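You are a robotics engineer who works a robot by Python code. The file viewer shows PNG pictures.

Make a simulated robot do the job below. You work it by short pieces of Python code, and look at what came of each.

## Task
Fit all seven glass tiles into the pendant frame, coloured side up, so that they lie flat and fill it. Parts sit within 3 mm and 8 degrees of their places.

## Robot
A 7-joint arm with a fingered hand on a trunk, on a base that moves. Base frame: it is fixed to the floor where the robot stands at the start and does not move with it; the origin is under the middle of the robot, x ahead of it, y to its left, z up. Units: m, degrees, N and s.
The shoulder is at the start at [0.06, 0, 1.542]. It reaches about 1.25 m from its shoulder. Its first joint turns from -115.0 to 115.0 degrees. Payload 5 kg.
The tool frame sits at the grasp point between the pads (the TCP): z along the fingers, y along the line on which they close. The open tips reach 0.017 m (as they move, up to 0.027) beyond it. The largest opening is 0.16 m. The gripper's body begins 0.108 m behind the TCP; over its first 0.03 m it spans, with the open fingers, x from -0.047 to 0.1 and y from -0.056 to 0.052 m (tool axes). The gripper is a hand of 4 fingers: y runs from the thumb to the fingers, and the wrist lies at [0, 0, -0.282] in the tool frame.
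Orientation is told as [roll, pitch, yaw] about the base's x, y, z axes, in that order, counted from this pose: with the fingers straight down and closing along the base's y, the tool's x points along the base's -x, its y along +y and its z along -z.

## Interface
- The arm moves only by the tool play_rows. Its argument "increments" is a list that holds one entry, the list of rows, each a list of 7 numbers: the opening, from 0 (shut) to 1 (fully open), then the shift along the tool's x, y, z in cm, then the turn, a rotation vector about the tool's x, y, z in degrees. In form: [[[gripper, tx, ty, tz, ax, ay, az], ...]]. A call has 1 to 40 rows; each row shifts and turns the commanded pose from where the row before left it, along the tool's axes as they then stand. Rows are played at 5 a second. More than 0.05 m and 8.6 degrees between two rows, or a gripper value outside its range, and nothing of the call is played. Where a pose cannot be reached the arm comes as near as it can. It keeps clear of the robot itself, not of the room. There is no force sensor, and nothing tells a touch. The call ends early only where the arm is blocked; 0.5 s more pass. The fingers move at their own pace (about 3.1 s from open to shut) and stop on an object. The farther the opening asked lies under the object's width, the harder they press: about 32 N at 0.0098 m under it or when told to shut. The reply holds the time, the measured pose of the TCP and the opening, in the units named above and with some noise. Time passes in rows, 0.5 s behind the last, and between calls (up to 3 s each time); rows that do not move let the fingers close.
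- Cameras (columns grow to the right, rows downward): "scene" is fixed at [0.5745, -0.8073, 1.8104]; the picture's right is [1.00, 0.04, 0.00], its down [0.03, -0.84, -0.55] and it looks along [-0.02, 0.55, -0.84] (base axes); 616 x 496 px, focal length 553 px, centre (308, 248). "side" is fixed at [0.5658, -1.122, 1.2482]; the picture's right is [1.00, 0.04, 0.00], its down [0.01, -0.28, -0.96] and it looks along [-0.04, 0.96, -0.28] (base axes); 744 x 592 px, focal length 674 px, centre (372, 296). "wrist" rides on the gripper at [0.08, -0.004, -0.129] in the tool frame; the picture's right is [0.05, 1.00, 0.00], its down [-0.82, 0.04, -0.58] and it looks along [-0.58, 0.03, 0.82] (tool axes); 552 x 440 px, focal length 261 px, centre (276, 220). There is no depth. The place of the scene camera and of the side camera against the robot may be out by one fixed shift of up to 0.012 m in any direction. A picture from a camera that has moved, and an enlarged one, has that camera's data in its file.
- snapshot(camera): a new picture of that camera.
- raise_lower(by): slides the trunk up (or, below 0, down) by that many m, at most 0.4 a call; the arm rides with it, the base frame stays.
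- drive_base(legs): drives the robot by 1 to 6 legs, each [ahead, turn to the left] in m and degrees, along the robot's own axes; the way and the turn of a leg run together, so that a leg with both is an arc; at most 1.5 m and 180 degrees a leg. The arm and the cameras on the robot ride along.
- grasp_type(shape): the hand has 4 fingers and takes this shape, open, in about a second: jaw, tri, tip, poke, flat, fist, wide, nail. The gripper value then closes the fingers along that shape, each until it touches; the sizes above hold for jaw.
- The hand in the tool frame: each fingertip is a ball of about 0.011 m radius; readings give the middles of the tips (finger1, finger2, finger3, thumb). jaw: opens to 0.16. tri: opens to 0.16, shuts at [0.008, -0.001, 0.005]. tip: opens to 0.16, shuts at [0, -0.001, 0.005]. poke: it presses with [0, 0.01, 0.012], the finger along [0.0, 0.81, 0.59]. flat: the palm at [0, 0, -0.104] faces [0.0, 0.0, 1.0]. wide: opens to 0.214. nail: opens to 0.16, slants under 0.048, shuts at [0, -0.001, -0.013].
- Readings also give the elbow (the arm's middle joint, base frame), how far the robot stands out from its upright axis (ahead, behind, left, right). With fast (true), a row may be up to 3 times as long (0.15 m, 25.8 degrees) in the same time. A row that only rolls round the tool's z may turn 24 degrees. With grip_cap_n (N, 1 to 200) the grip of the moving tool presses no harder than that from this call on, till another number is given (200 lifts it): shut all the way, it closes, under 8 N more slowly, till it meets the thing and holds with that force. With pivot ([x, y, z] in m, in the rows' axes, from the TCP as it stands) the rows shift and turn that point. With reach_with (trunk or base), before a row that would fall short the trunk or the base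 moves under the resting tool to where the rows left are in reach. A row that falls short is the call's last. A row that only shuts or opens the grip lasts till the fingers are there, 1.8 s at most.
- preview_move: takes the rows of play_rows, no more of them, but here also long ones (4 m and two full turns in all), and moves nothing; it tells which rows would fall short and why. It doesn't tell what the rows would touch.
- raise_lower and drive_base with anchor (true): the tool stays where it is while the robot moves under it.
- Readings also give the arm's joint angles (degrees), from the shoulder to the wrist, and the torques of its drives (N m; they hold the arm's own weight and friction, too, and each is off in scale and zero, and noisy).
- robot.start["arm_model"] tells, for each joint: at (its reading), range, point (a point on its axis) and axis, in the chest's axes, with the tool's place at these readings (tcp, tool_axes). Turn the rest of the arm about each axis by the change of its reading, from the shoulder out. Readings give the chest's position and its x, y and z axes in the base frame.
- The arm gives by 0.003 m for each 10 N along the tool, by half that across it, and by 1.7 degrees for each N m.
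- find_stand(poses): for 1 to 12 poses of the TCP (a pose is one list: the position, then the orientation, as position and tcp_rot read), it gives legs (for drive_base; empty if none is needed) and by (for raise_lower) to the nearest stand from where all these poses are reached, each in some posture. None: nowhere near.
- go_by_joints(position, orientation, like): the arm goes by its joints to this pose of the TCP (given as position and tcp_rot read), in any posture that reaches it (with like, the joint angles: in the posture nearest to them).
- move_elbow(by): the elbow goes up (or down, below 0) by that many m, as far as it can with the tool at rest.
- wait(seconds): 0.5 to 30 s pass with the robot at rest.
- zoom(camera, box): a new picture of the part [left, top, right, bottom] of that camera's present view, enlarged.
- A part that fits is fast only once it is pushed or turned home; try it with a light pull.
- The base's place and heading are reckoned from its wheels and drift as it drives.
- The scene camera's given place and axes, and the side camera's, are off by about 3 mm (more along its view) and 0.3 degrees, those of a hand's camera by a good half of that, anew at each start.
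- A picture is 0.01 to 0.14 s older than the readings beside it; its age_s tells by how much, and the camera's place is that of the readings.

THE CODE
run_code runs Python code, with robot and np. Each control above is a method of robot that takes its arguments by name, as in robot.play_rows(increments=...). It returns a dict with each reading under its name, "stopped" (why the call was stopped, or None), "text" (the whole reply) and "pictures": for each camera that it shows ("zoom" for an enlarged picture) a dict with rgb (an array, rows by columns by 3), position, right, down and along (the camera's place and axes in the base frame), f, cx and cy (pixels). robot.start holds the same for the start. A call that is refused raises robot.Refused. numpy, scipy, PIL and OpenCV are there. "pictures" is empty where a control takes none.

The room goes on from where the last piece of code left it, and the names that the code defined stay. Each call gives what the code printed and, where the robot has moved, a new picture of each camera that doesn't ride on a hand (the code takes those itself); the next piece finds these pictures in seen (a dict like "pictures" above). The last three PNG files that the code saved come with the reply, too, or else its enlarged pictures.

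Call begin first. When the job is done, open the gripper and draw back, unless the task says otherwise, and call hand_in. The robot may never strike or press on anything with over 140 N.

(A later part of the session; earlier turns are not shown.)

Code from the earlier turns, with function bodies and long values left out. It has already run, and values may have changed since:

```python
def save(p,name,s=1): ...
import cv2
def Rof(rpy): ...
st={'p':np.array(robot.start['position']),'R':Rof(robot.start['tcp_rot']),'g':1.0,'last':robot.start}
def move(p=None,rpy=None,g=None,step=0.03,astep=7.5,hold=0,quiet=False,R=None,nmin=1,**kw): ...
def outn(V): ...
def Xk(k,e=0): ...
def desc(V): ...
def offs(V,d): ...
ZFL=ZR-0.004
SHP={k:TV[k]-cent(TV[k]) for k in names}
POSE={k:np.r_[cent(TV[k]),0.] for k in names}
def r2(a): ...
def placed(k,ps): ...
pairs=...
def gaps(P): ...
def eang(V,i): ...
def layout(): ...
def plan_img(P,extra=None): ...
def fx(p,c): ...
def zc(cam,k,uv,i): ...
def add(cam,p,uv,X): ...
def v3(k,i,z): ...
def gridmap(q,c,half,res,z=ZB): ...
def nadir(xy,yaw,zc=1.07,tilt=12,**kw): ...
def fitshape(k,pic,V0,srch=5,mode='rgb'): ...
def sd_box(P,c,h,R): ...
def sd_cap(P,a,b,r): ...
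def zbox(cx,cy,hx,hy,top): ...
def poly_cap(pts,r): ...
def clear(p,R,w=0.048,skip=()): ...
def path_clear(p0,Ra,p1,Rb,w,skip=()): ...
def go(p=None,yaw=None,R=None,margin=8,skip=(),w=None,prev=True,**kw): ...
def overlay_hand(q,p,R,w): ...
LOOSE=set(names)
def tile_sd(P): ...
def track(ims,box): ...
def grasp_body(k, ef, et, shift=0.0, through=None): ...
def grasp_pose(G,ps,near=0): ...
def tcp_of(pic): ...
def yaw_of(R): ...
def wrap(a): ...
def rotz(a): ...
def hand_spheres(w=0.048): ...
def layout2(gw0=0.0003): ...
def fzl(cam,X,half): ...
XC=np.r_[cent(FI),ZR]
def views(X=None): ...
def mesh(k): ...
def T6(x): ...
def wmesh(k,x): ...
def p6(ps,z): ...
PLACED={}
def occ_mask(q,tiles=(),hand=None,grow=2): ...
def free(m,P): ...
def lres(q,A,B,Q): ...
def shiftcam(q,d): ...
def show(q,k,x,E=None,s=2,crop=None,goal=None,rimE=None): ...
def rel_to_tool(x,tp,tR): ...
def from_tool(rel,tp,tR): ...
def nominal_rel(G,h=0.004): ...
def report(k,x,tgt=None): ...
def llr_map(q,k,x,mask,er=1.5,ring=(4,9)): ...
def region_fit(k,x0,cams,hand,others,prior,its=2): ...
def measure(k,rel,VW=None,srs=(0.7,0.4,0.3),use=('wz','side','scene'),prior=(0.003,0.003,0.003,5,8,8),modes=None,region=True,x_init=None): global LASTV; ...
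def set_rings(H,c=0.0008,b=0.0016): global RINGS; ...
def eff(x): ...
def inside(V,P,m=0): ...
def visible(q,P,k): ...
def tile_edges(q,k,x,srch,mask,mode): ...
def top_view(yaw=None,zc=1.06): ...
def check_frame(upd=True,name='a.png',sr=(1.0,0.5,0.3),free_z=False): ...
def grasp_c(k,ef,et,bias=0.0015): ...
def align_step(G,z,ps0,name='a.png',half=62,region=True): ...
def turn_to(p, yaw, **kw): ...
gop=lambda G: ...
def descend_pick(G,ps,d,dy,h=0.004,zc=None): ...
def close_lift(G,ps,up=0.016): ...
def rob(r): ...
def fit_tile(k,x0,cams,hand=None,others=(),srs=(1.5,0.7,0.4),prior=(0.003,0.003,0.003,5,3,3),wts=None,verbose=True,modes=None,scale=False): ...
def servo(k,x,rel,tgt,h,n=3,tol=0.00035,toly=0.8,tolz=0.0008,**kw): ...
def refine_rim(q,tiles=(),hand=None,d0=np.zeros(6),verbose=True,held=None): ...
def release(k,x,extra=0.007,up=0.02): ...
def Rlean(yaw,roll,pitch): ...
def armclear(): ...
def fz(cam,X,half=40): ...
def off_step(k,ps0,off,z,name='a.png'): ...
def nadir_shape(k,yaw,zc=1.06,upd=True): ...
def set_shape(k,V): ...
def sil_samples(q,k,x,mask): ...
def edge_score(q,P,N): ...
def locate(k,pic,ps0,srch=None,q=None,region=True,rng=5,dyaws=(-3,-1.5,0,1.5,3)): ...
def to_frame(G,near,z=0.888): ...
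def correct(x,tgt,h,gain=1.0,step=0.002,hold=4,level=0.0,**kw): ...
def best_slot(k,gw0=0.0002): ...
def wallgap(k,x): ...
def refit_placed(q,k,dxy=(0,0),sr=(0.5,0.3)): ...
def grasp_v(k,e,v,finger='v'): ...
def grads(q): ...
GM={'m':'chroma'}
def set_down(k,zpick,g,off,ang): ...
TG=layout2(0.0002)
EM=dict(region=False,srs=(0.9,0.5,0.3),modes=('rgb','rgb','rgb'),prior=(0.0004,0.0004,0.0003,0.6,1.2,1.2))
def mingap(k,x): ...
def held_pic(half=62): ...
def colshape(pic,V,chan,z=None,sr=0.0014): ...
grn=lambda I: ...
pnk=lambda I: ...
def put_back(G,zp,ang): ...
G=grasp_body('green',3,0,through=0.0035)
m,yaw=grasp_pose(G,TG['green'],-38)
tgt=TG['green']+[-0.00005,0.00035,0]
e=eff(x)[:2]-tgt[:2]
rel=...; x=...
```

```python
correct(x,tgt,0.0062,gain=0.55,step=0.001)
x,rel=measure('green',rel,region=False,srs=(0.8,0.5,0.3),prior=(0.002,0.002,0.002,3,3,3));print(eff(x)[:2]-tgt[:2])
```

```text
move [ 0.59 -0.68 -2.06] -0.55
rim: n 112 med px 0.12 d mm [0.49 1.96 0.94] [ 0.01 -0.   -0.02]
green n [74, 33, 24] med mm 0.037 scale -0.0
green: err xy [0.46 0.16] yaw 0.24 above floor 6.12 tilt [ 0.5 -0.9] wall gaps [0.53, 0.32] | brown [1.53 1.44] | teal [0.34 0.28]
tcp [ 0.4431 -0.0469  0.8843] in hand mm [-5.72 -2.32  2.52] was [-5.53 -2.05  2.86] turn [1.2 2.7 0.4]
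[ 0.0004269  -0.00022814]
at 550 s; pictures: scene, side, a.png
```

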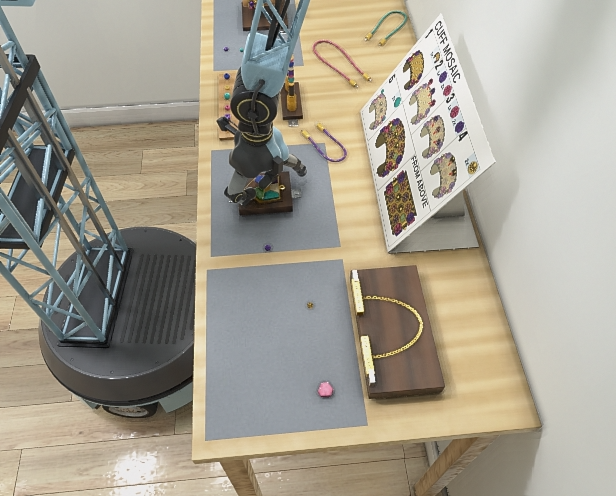

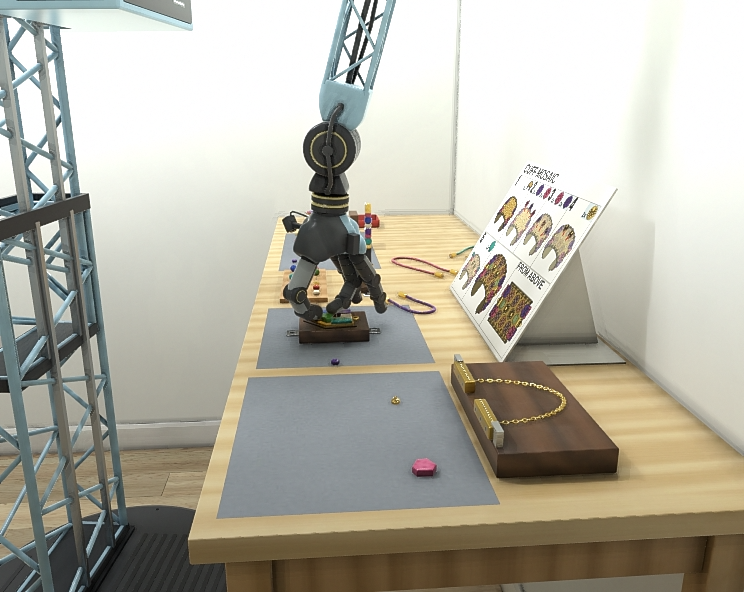

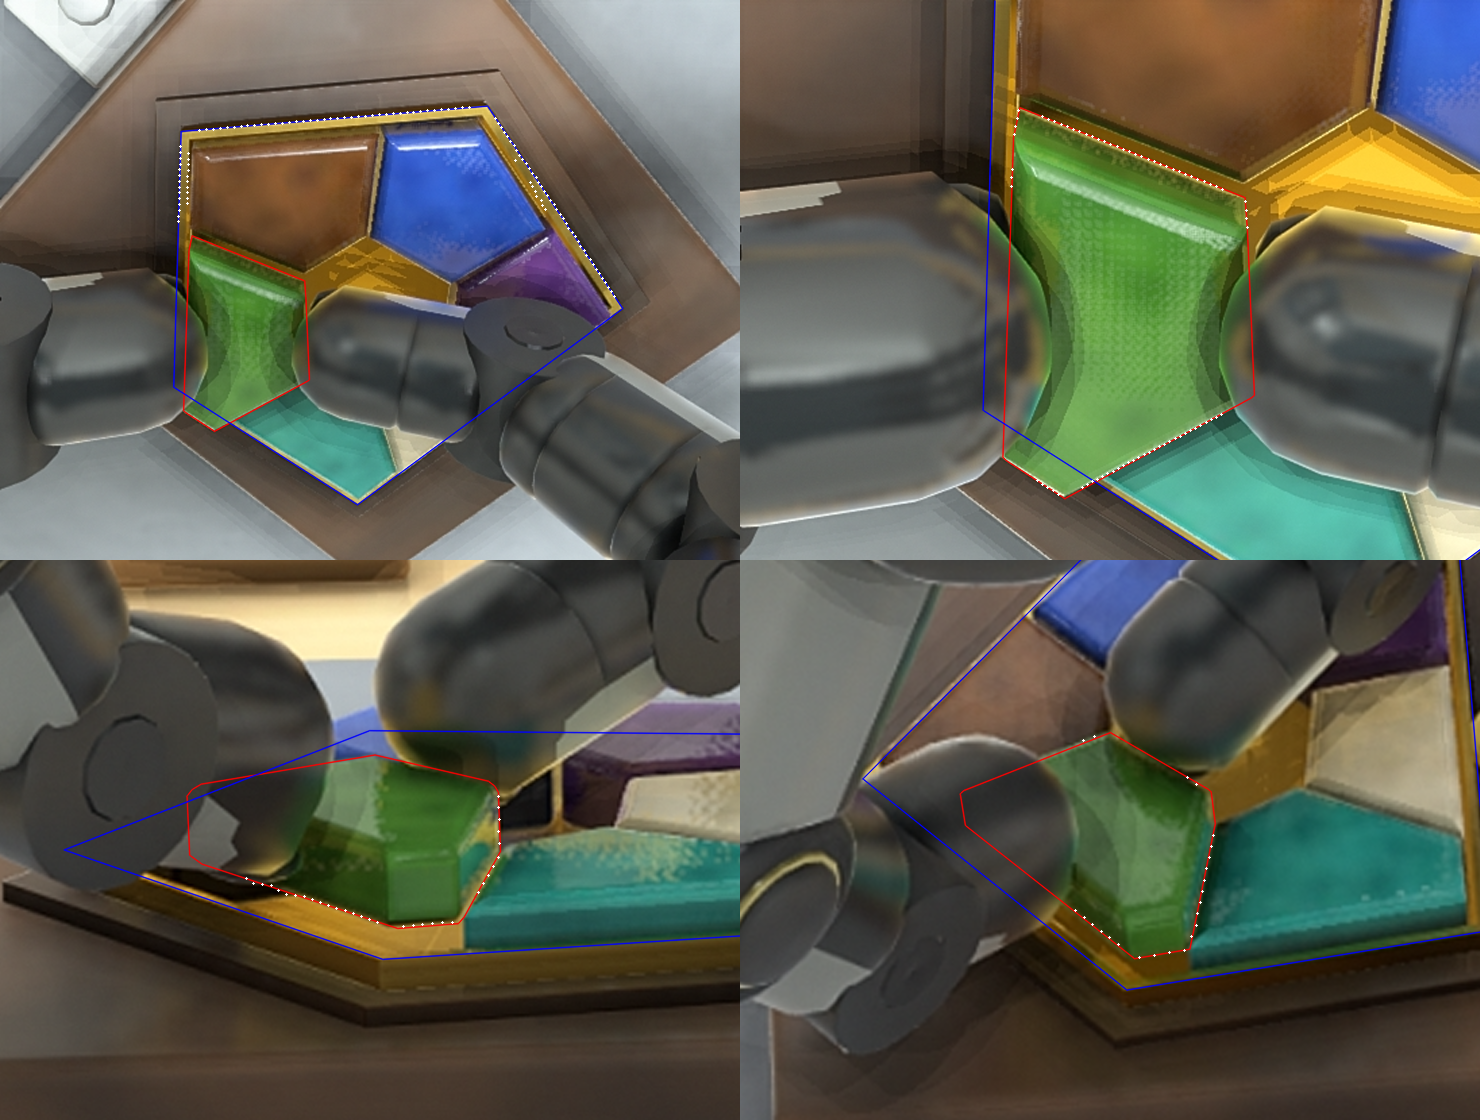

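```python
correct(x,tgt,0.003,gain=0.4,step=0.001)
x,rel=measure('green',rel,region=False,srs=(0.8,0.5,0.3),prior=(0.002,0.002,0.002,3,3,3));print(eff(x)[:2]-tgt[:2])
```

```text
move [-0.16  0.1  -3.12] -0.1
rim: n 114 med px 0.12 d mm [0.77 1.3  0.16] [-0.    0.    0.01]
green n [41, 21, 14] med mm 0.039 scale -0.0
green: err xy [0.55 1.21] yaw -0.10 above floor 3.19 tilt [ 0.8 -1. ] wall gaps [1.36, 1.27] | brown [0.7  0.49] | teal [0.31 0.37]
tcp [ 0.4432 -0.0459  0.8813] in hand mm [-5.68 -2.32  2.48] was [-5.72 -2.32  2.52] turn [-0.4  0.1  0.2]
[0.0005129 0.000783 ]
at 552 s; pictures: scene, side, a.png
```

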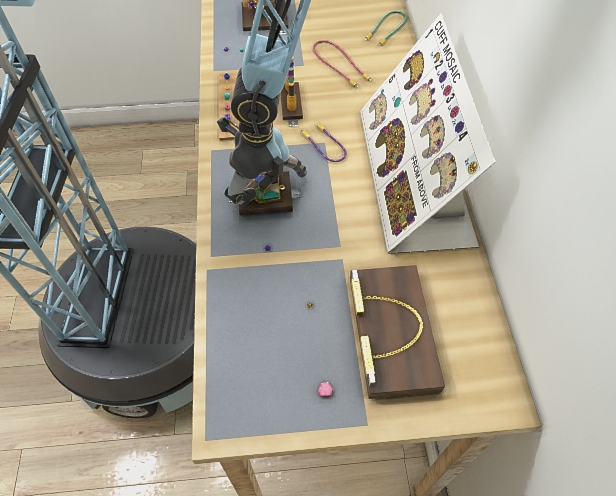

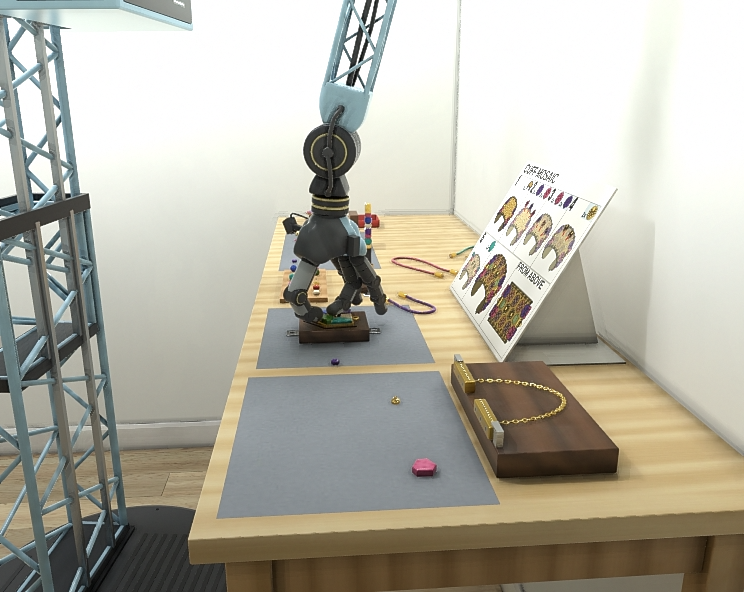

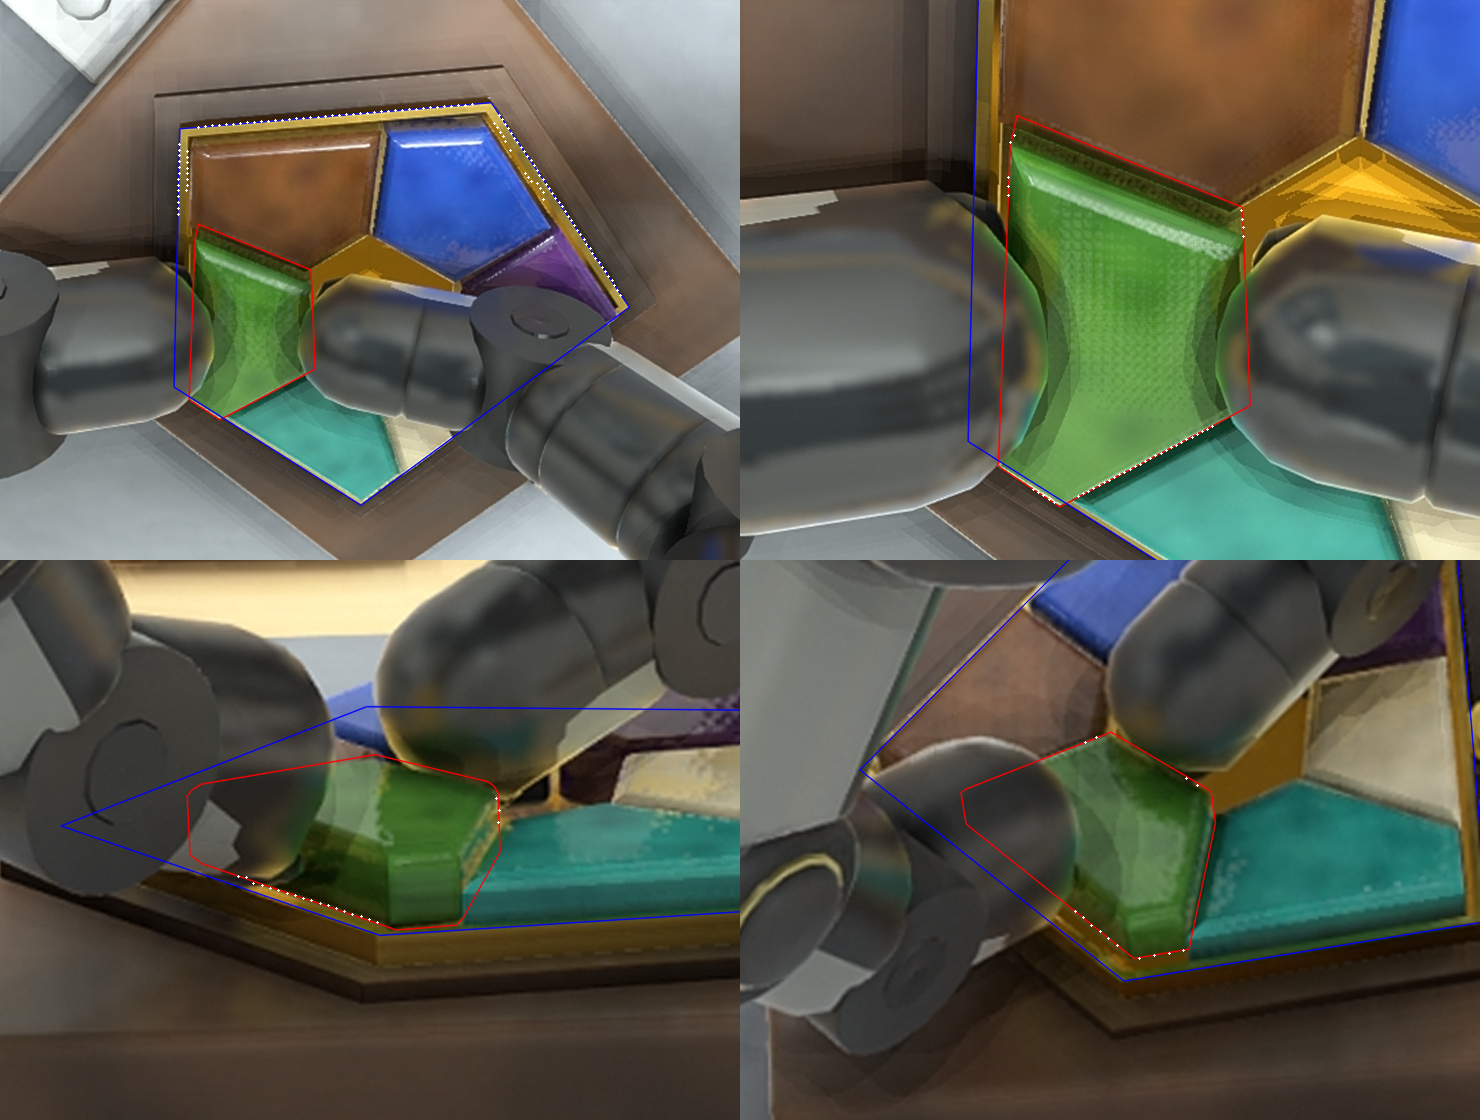

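```python
move(st['p']+[-0.0001,-0.0003,-0.0014],step=0.0008,hold=2,quiet=True)
move(st['p']+[-0.0004,-0.0008,-0.0004],step=0.0005,hold=4,quiet=True)
x,rel=measure('green',rel,region=False,srs=(0.8,0.5,0.3),prior=(0.002,0.002,0.002,3,3,3));print(eff(x)[:2]-tgt[:2])
```

```text
rim: n 125 med px 0.1 d mm [ 0.43 -0.13  1.  ] [-0.    0.    0.02]
green n [44, 2, 2] med mm 0.014 scale 0.0
green: err xy [0.66 0.11] yaw 0.18 above floor 1.63 tilt [ 2.1 -1.8] wall gaps [0.65, 0.22] | brown [1.68 1.57] | teal [0.13 0.09]
tcp [ 0.4431 -0.047   0.8801] in hand mm [-5.88 -2.12  2.83] was [-5.68 -2.32  2.48] turn [-1.4  0.2 -0.4]
[ 0.00055783 -0.00042512]
at 554 s; pictures: scene, side, a.png
```

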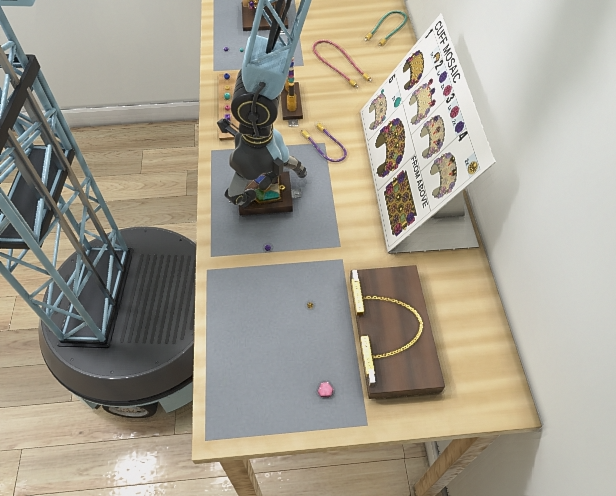

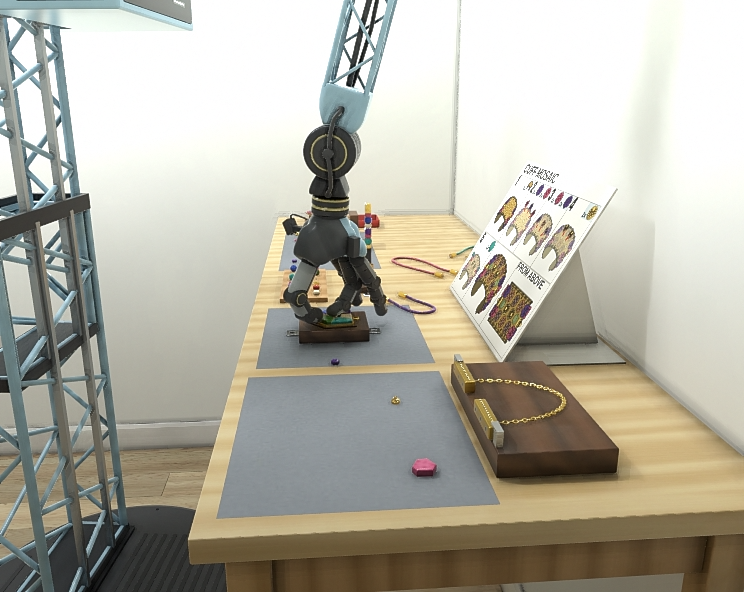

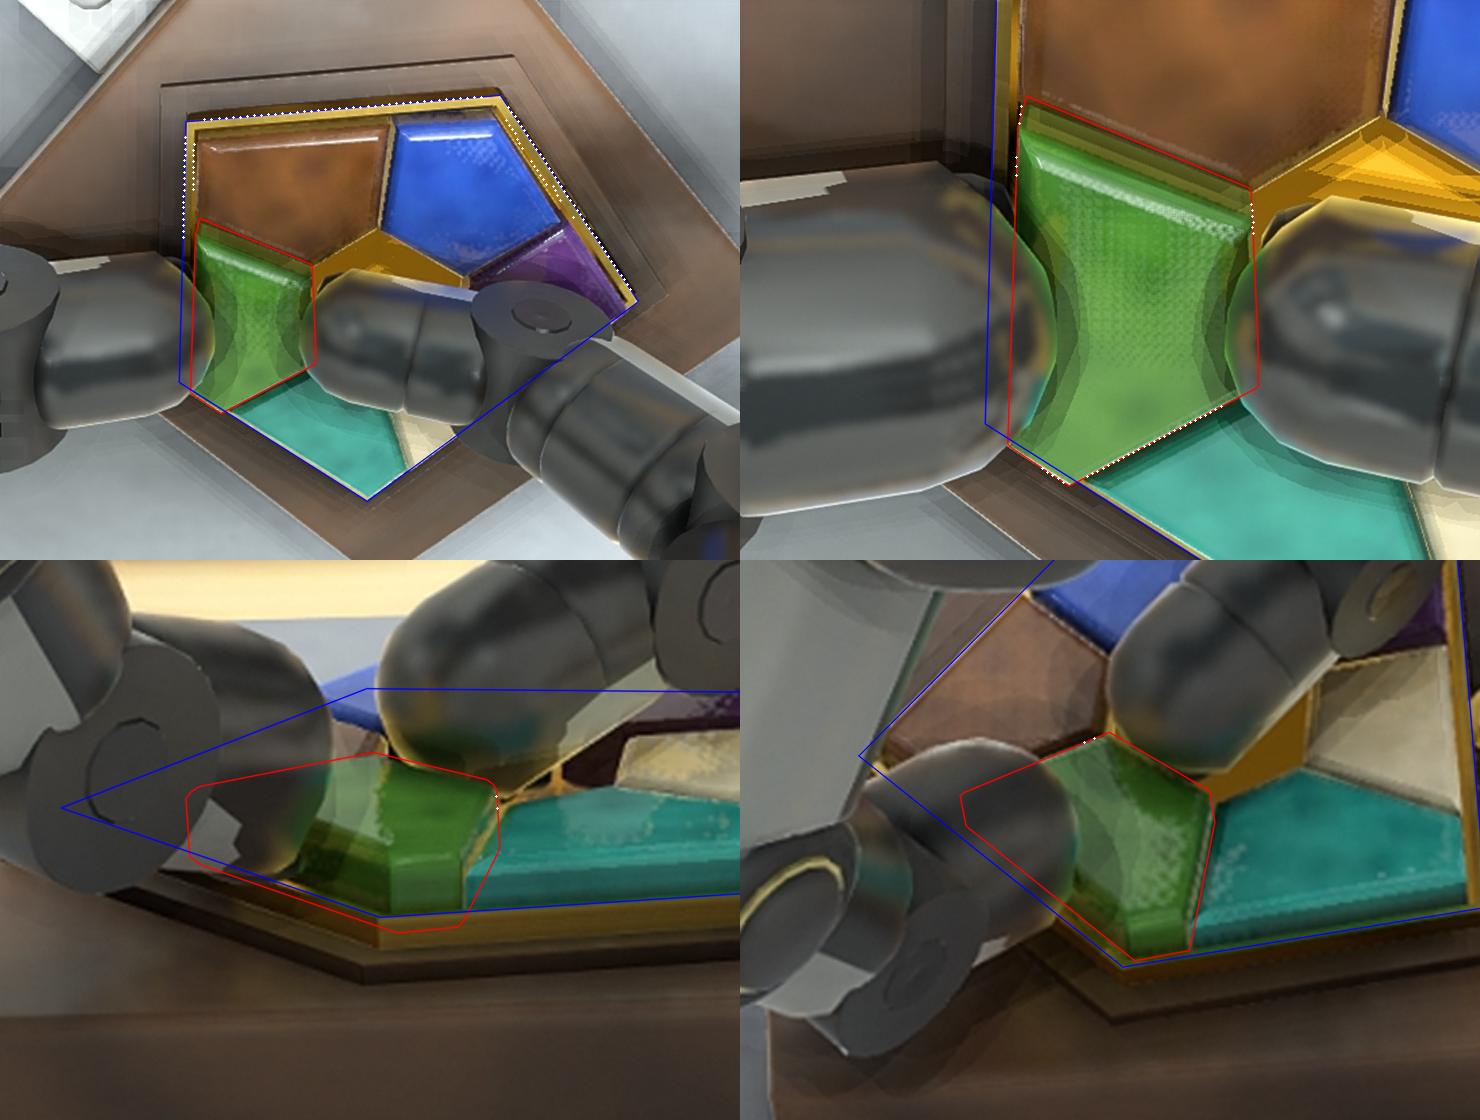

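```python
move(st['p']+[-0.0005,-0.0002,-0.0004],step=0.0005,hold=4,quiet=True)
release('green',p6(TG['green']+[0.0003,0,0],ZFL),extra=0.005)
st['yaw']=yaw_of(st['R'])
top_view(-38)
q=check_frame()
save(np.vstack([cv2.resize(fz('side',XC,45)['rgb'],None,fx=1.6,fy=1.6,interpolation=cv2.INTER_CUBIC)]),'b.png')
```

```text
t 557.1 pos [0.4416, -0.0491, 0.8783] rot [-0.4, 5.0, -41.1] w 0.0172 stop None q [10.0, 76.7, 0.9, 119.7, -6.9, -11.9, -51.9]
rim: n 206 med px 0.08 d mm [-0.59  0.02 -0.03] [-0.01  0.    0.01]
teal: err xy [-0.21  0.06] yaw 1.20 above floor 0.00 tilt [0. 0.] wall gaps [-0.09, 0.25] | cream [ 0.15 -0.19] | green [0.84 1.1 ]
purple: err xy [0.07 0.18] yaw -0.20 above floor 0.00 tilt [-0.  0.] wall gaps [0.11, 0.01] | cream [1.82 1.72] | blue [1.1  0.67]
brown: err xy [-0.13  0.22] yaw -0.12 above floor 0.00 tilt [ 0. -0.] wall gaps [0.36, -0.07] | blue [0.68 1.09] | green [1.78 1.62]
cream: err xy [-0.03 -0.83] yaw 0.31 above floor -0.00 tilt [-0. -0.] wall gaps [0.21] | teal [ 0.15 -0.19] | purple [1.82 1.72]
blue: err xy [ 0.09 -0.46] yaw -1.60 above floor -0.00 tilt [0. 0.] wall gaps [0.49, 0.19] | purple [1.1  0.67] | brown [0.68 1.09]
green: err xy [ 0.09 -0.19] yaw 0.03 above floor 0.00 tilt [ 0. -0.] wall gaps [0.05, 0.04] | brown [1.78 1.62] | teal [0.84 1.1 ]
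at 560 s; pictures: scene, side, a.png, b.png
```

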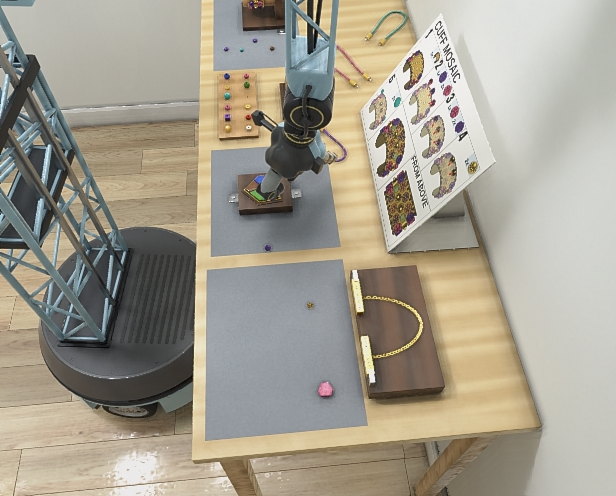

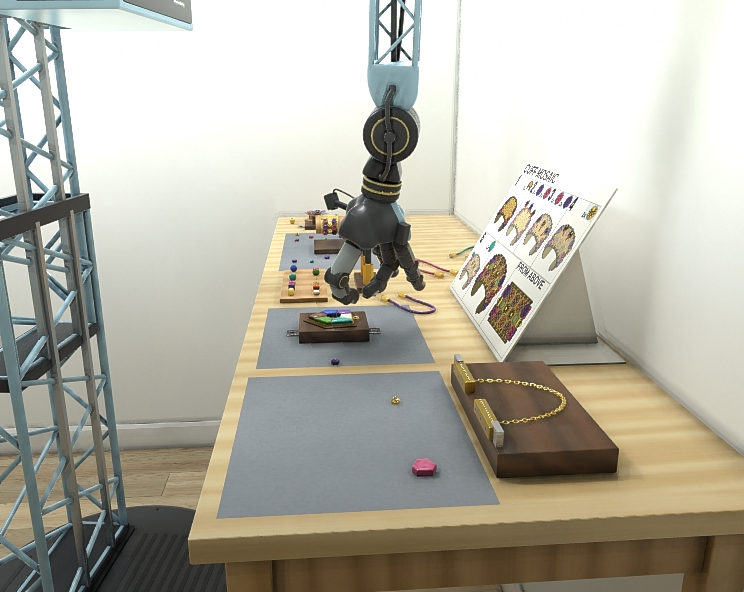

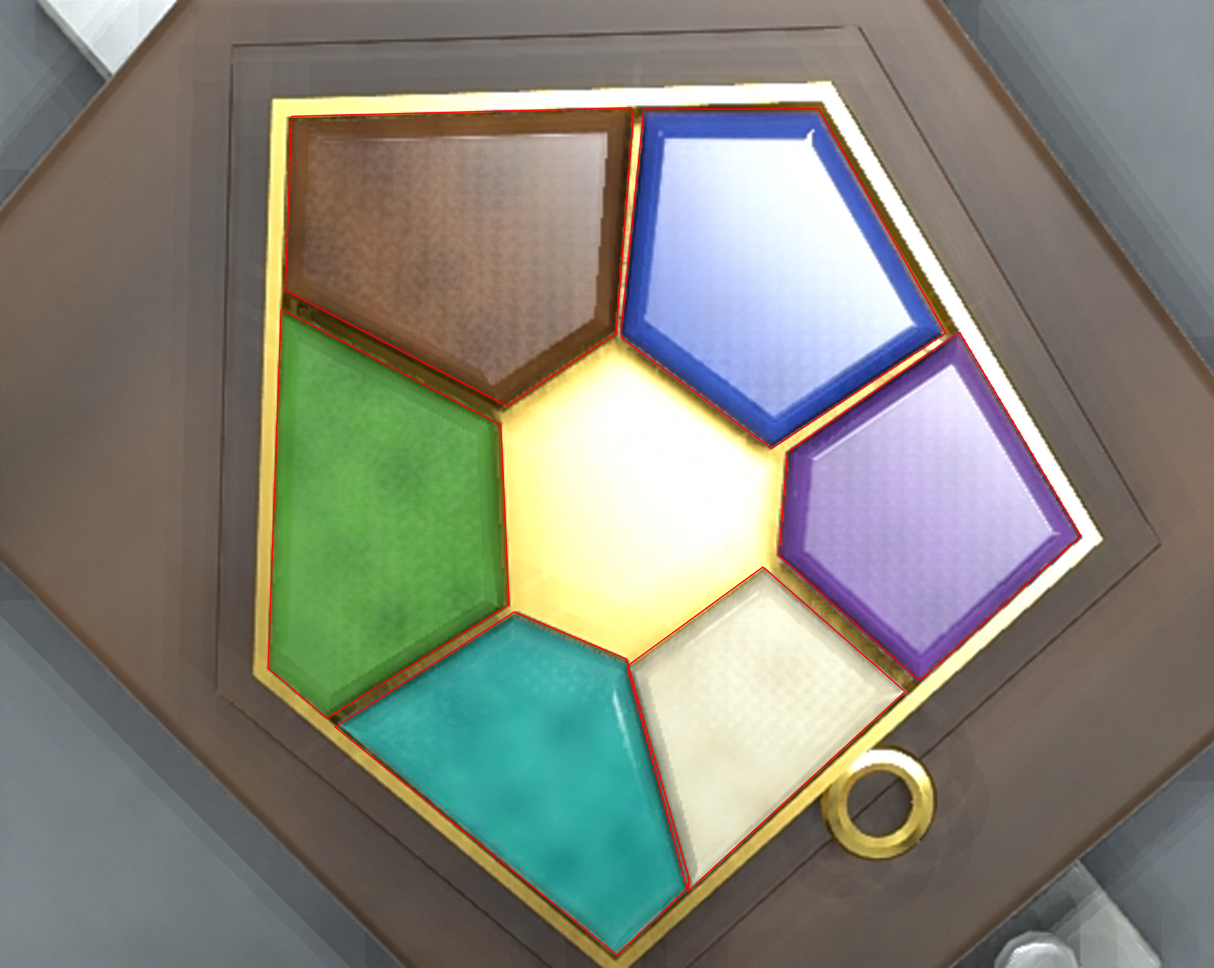

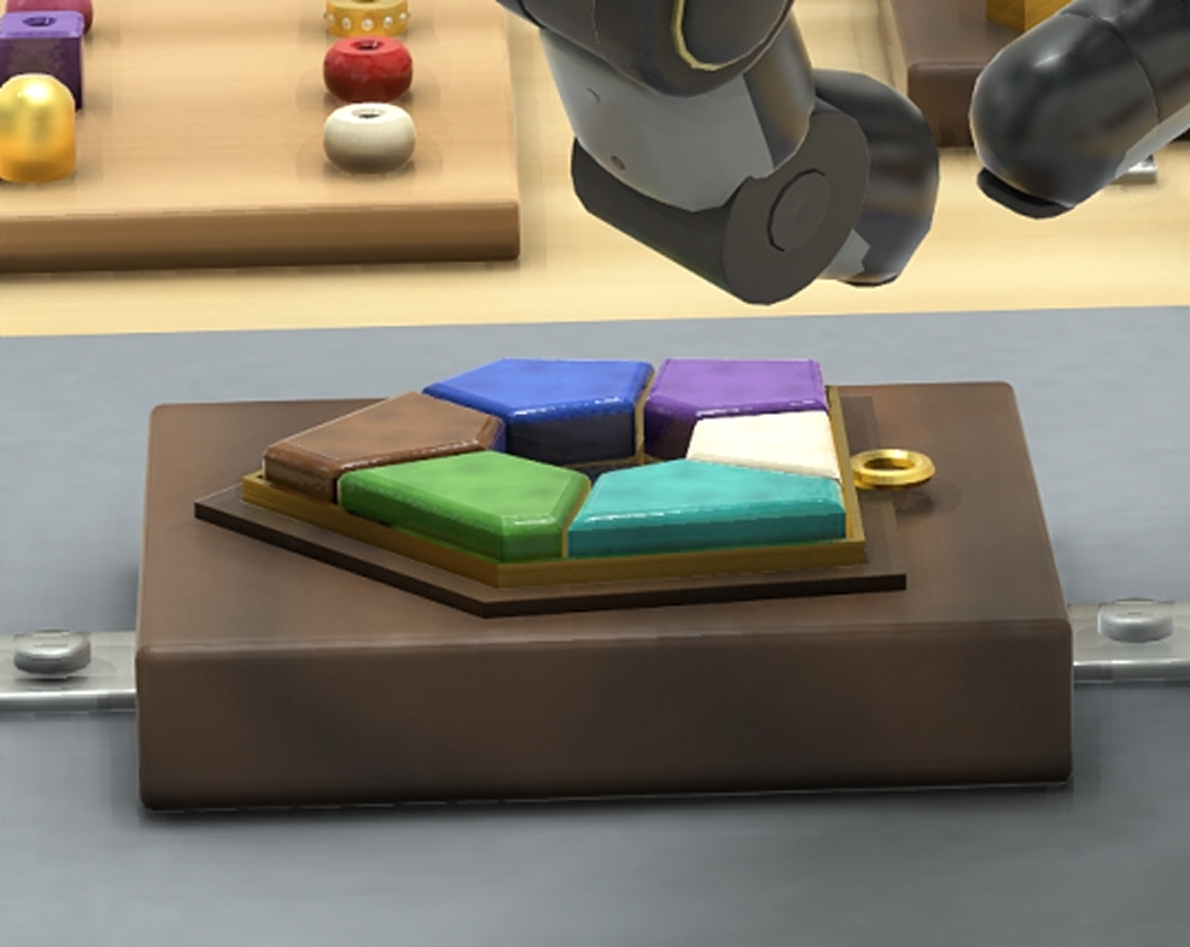

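```python
print(pairs)
tp_=best_slot('pink');print(tp_, TG['pink'])
# alternative turns against the real hole
pp=[(a,i,b,j) for a,i,b,j in pairs if 'pink' in (a,b)]
Lh=[]
for a,i,b,j in pp:
    o,e=(b,j) if a=='pink' else (a,i);Wv=placed(o,PLACED[o][[0,1,3]]);n=outn(Wv)[e];Lh.append((n,n@Wv[e]))
Nh=np.array([l[0] for l in Lh]);ch=np.array([l[1] for l in Lh])
from scipy.optimize import linprog
res=[]
for a in np.arange(-180,180,1.0):
    Vv=SHP['pink']@r2(a).T;mn=(Vv@Nh.T).min(0)
    s=linprog([0,0,-1],A_ub=np.c_[-Nh,np.ones(6)],b_ub=mn-ch,bounds=[(None,None)]*3);res.append((s.x[2]*1000,a,s.x[0],s.x[1]))
res=np.array(res)
for i in range(len(res)):
    if res[i,0]>=res[i-1,0] and res[i,0]>=res[(i+1)%len(res),0]: print(np.round(res[i],4))
for ef,et in((1,4),(4,1),(2,5),(5,2),(0,3),(3,0)):
    g0=grasp_body('pink',ef,et,through=0.0);sl=(grasp_body('pink',ef,et,through=0.001)['w']-grasp_body('pink',ef,et,through=-0.001)['w'])/0.002
    m,yw=grasp_pose(g0,POSE['pink'],-100);m2,yw2=grasp_pose(g0,tp_,-100)
    print(ef,et,'w',round(g0['w']*1000,1),'range',round(g0['lo']*1000,1),round(g0['hi']*1000,1),'slope',round(sl,3),'pick',round(yw,1),clear(np.r_[m,0.853],Rof([0,0,yw]),0.031,skip=('table','tiles'))[:2],'place',round(yw2,1),clear(np.r_[m2,0.882],Rof([0,0,yw2]),0.02,skip=('table','frameblock'))[:2])
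```

```text
[('pink', 0, 'teal', 1), ('pink', 1, 'cream', 1), ('pink', 2, 'purple', 2), ('pink', 3, 'blue', 1), ('pink', 4, 'brown', 2), ('pink', 5, 'green', 3), ('teal', 0, 'cream', 2), ('cream', 0, 'purple', 3), ('purple', 1, 'blue', 2), ('blue', 0, 'brown', 3), ('brown', 1, 'green', 4), ('green', 2, 'teal', 2)]
pink: err xy [-0.02 -0.15] yaw -0.29 above floor 0.00 tilt [0. 0.] wall gaps [] | teal [0.56 0.85] | cream [0.72 0.86] | purple [1.29 1.37] | blue [0.49 0.15] | brown [1.16 1.23] | green [0.85 0.92]
[ 4.57420722e-01 -3.20535393e-02 -1.62301338e+02] [ 4.57442232e-01 -3.19070979e-02 -1.62014887e+02]
[ 4.101e-01 -1.630e+02  4.572e-01 -3.230e-02]
[-8.767e-01 -1.020e+02  4.571e-01 -3.290e-02]
[ 3.700e-02 -3.900e+01  4.572e-01 -3.290e-02]
[-1.5722  8.      0.4574 -0.0316]
[-1.2715 22.      0.4582 -0.033 ]
[-2.538e-01  7.300e+01  4.565e-01 -3.190e-02]
[-1.1866e+00  1.3300e+02  4.5620e-01 -3.2000e-02]
1 4 w 23.2 range -5.6 6.9 slope -0.067 pick 69.7 [(1.3, 'clamp', 'thumb'), (4.8, 'block', 'thumb')] place -92.7 [(60.2, 'purplecord', 'sparetip'), (109.2, 'sign', 'sparetip')]
4 1 w 23.2 range -6.9 5.6 slope 0.067 pick -110.3 [(-16.0, 'block', 'spare'), (-12.1, 'clamp', 'spare')] place -272.7 [(113.2, 'beadtray', 'sparetip'), (122.8, 'purplecord', 'thumb')]
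2 5 w 24.4 range -4.1 5.2 slope 0.086 pick -234.8 [(-7.1, 'clamp', 'thumb'), (5.5, 'block', 'thumb')] place -37.2 [(43.2, 'purplecord', 'sparetip'), (84.6, 'beadtray', 'sparetip')]
5 2 w 24.4 range -5.2 4.1 slope -0.086 pick -54.8 [(-26.5, 'block', 'sparetip'), (-23.3, 'clamp', 'spare')] place -217.2 [(67.8, 'beads', 'sparetip'), (112.4, 'purplecord', 'thumb')]
0 3 w 24.0 range -5.7 6.0 slope -0.164 pick 9.2 [(28.7, 'clamp', 'spare'), (34.6, 'block', 'spare')] place -153.2 [(30.7, 'beads', 'sparetip'), (107.1, 'beadtray', 'thumb')]
3 0 w 24.0 range -6.0 5.7 slope 0.164 pick -170.8 [(49.6, 'clamp', 'spare'), (56.4, 'block', 'spare')] place 26.8 [(37.4, 'beadtray', 'sparetip'), (94.6, 'beads', 'thumb')]
at 560 s; pictures: none, as the robot has not moved
```

```python
print(desc(SHP['cream']))
TG['pink']=np.array([0.45727,-0.03225,-162.8]);report('pink',p6(TG['pink'],ZFL))
G1=grasp_body('pink',0,3,through=0.003);print(G1)
m,yaw=grasp_pose(G1,POSE['pink'],0);print(m,yaw)
go([*st['p'][:2],0.96],quiet=True)
go([0.52,-0.25,0.96],yaw=-15,g=gop(G1),quiet=True);st['yaw']=-15
turn_to([*m,0.94],yaw);print(armclear())
go([*m,0.885],hold=3,step=0.015,quiet=True,margin=3)
ps,d,dy=align_step(G1,0.862,POSE['pink'])
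save(fz('scene',[*ps[:2],0.87],110)['rgb'],'b.png')
```

```text
<82> 17.5 <106> 15.9 <110> 22.0 <62> 28.4
pink: err xy [0. 0.] yaw 0.00 above floor 0.00 tilt [0. 0.] wall gaps [] | teal [0.43 0.82] | cream [0.8  1.08] | purple [1.49 1.64] | blue [0.54 0.35] | brown [0.98 1.15] | green [0.52 0.74]
{'k': 'pink', 'mid': array([-0.0030718 ,  0.00020794]), 'ax': array([-0.15852021,  0.98735573]), 'w': np.float64(0.023533284581436848), 'lo': np.float64(-0.0057454516990014595), 'hi': np.float64(0.005964874271870907), 's': 0.003}
[ 0.59410343 -0.47154103] 9.216062376569084
t 565.4 pos [0.6004, -0.4709, 0.943] rot [0.2, 0.1, 9.6] w 0.0285 stop None q [54.3, 77.4, 19.4, 81.3, -42.1, 28.9, -111.1]
{'sign': 0.361, 'wall': 0.301, 'spike1': 0.673, 'spike2': 0.748}
tile [ 0.5974 -0.4714  0.1951] fit px 0.21 tcp [ 0.6033 -0.4713  0.8858] err mm [ -9.    0.1 -23.8] dyaw -0.2
at 567 s; pictures: scene, side, a.png, b.png
```

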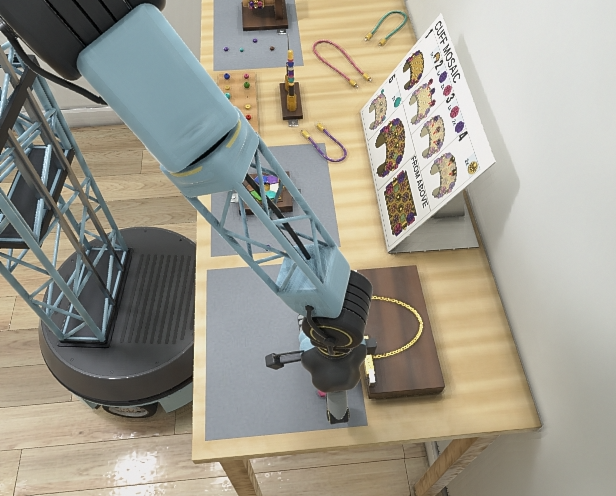

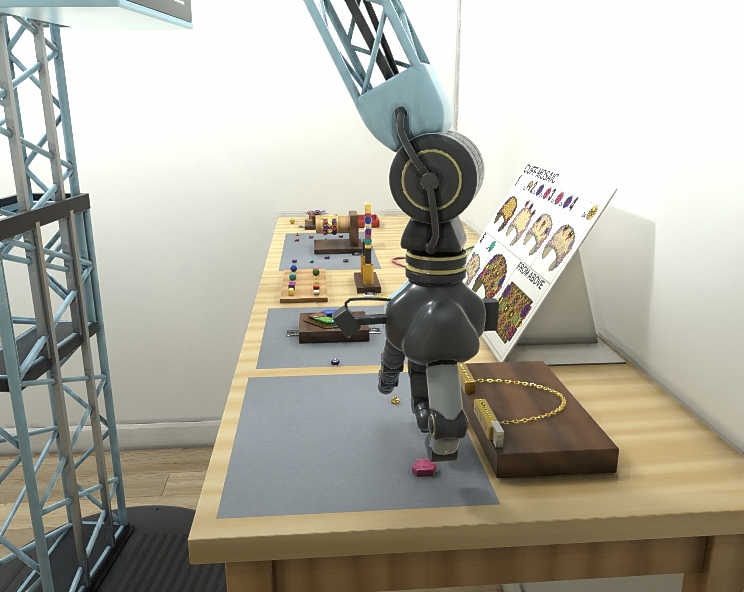

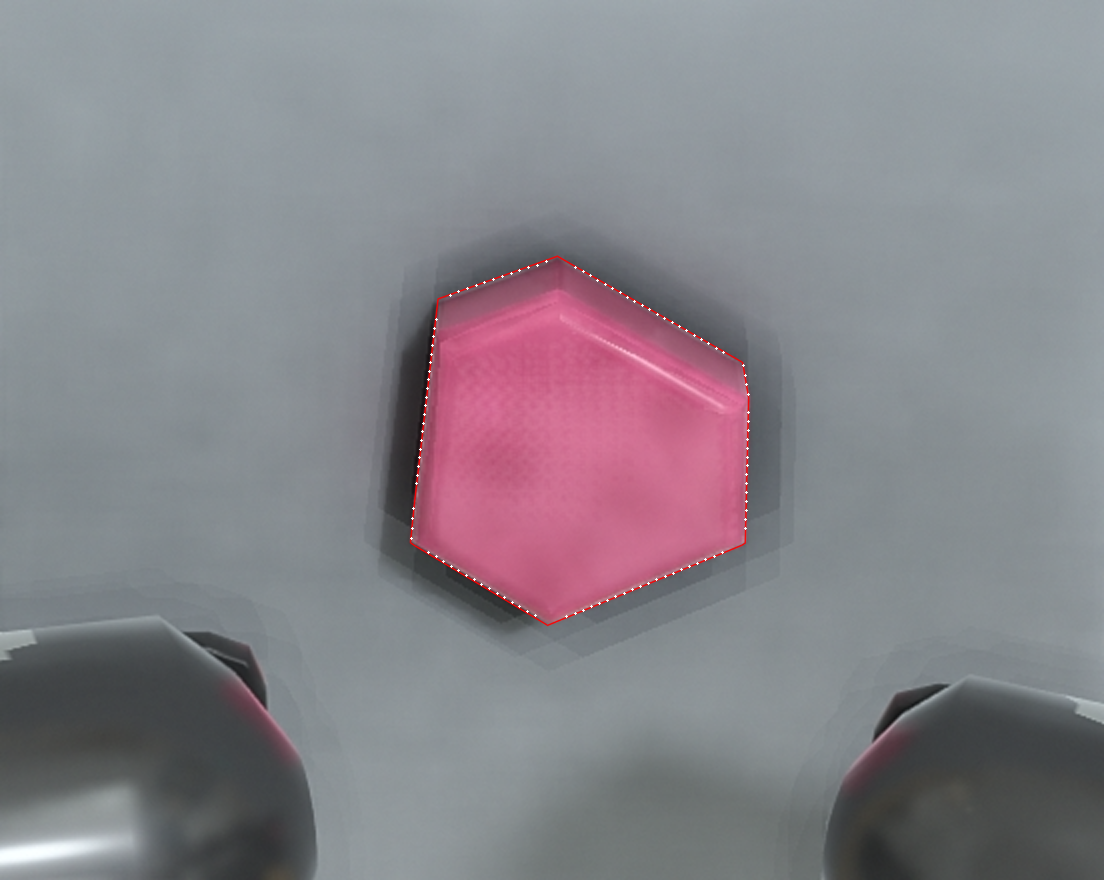

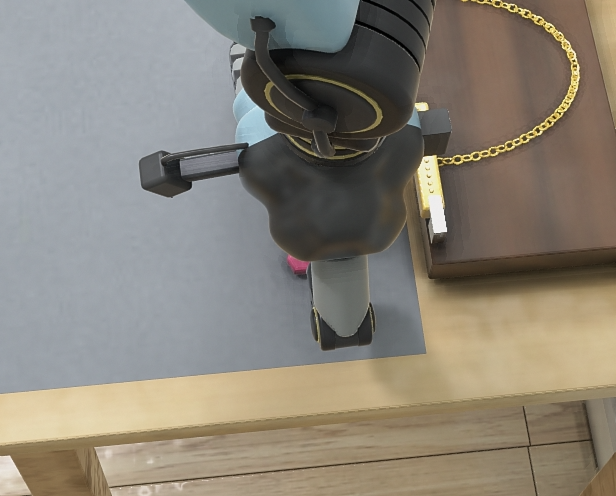

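```python
print(clear(np.r_[m,0.853],Rof([0,0,yaw]),0.031,skip=('table','tiles'))[:3])
ps=descend_pick(G1,ps,d,dy,h=0.003)
zpick=st['last']['position'][2];print(zpick)
close_lift(G1,ps);LOOSE.discard('pink')
save(fz('side',[*ps[:2],0.87],50)['rgb'],'c.png')
```

```text
[(31.7, 'clamp', 'spare'), (34.8, 'beads', 'sparetip'), (37.6, 'block', 'spare')]
tile [ 0.5966 -0.4712  0.1288] fit px 0.49 tcp [ 0.5941 -0.4707  0.862 ] err mm [-0.6 -0.3 -9.7] dyaw -0.3
tile [ 0.5966 -0.4714 -0.1593] fit px 0.61 tcp [ 0.5924 -0.4704  0.8516] err mm [ 1.2 -0.7  0.7] dyaw -0.7
  dz 0.89
tile [ 0.5971 -0.4722 -0.0907] fit px 0.65 tcp [ 0.5941 -0.4713  0.8532] err mm [-0.  -0.7 -0.9] dyaw -0.7
  dz -1.18
tile [ 0.597  -0.4714  0.5259] fit px 0.51 tcp [ 0.594  -0.4716  0.8521] err mm [-0.1  0.4  0.2] dyaw 0.0
  dz 0.13
0.8522
t 574.6 pos [0.5939, -0.4719, 0.8525] rot [0.2, 0.1, 9.6] w 0.0165 stop None q [53.3, 86.7, 18.0, 73.3, -42.9, 26.9, -112.1]
[[0.0295, 0.1165, -0.0064], [-0.0005, 0.0169, -0.0119], [-0.0305, 0.1158, -0.0072], [0.0005, -0.0231, -0.0141]]
t 576.6 pos [0.5918, -0.4712, 0.8687] rot [0.1, 0.1, 9.6] w 0.0157 stop None q [53.4, 84.7, 17.8, 75.4, -42.8, 26.7, -111.6]
[[0.0303, 0.1125, -0.0048], [-0.0005, 0.0169, -0.0119], [-0.03, 0.114, -0.0058], [0.0005, -0.0231, -0.0141]]
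at 577 s; pictures: scene, side, a.png, b.png, c.png
```

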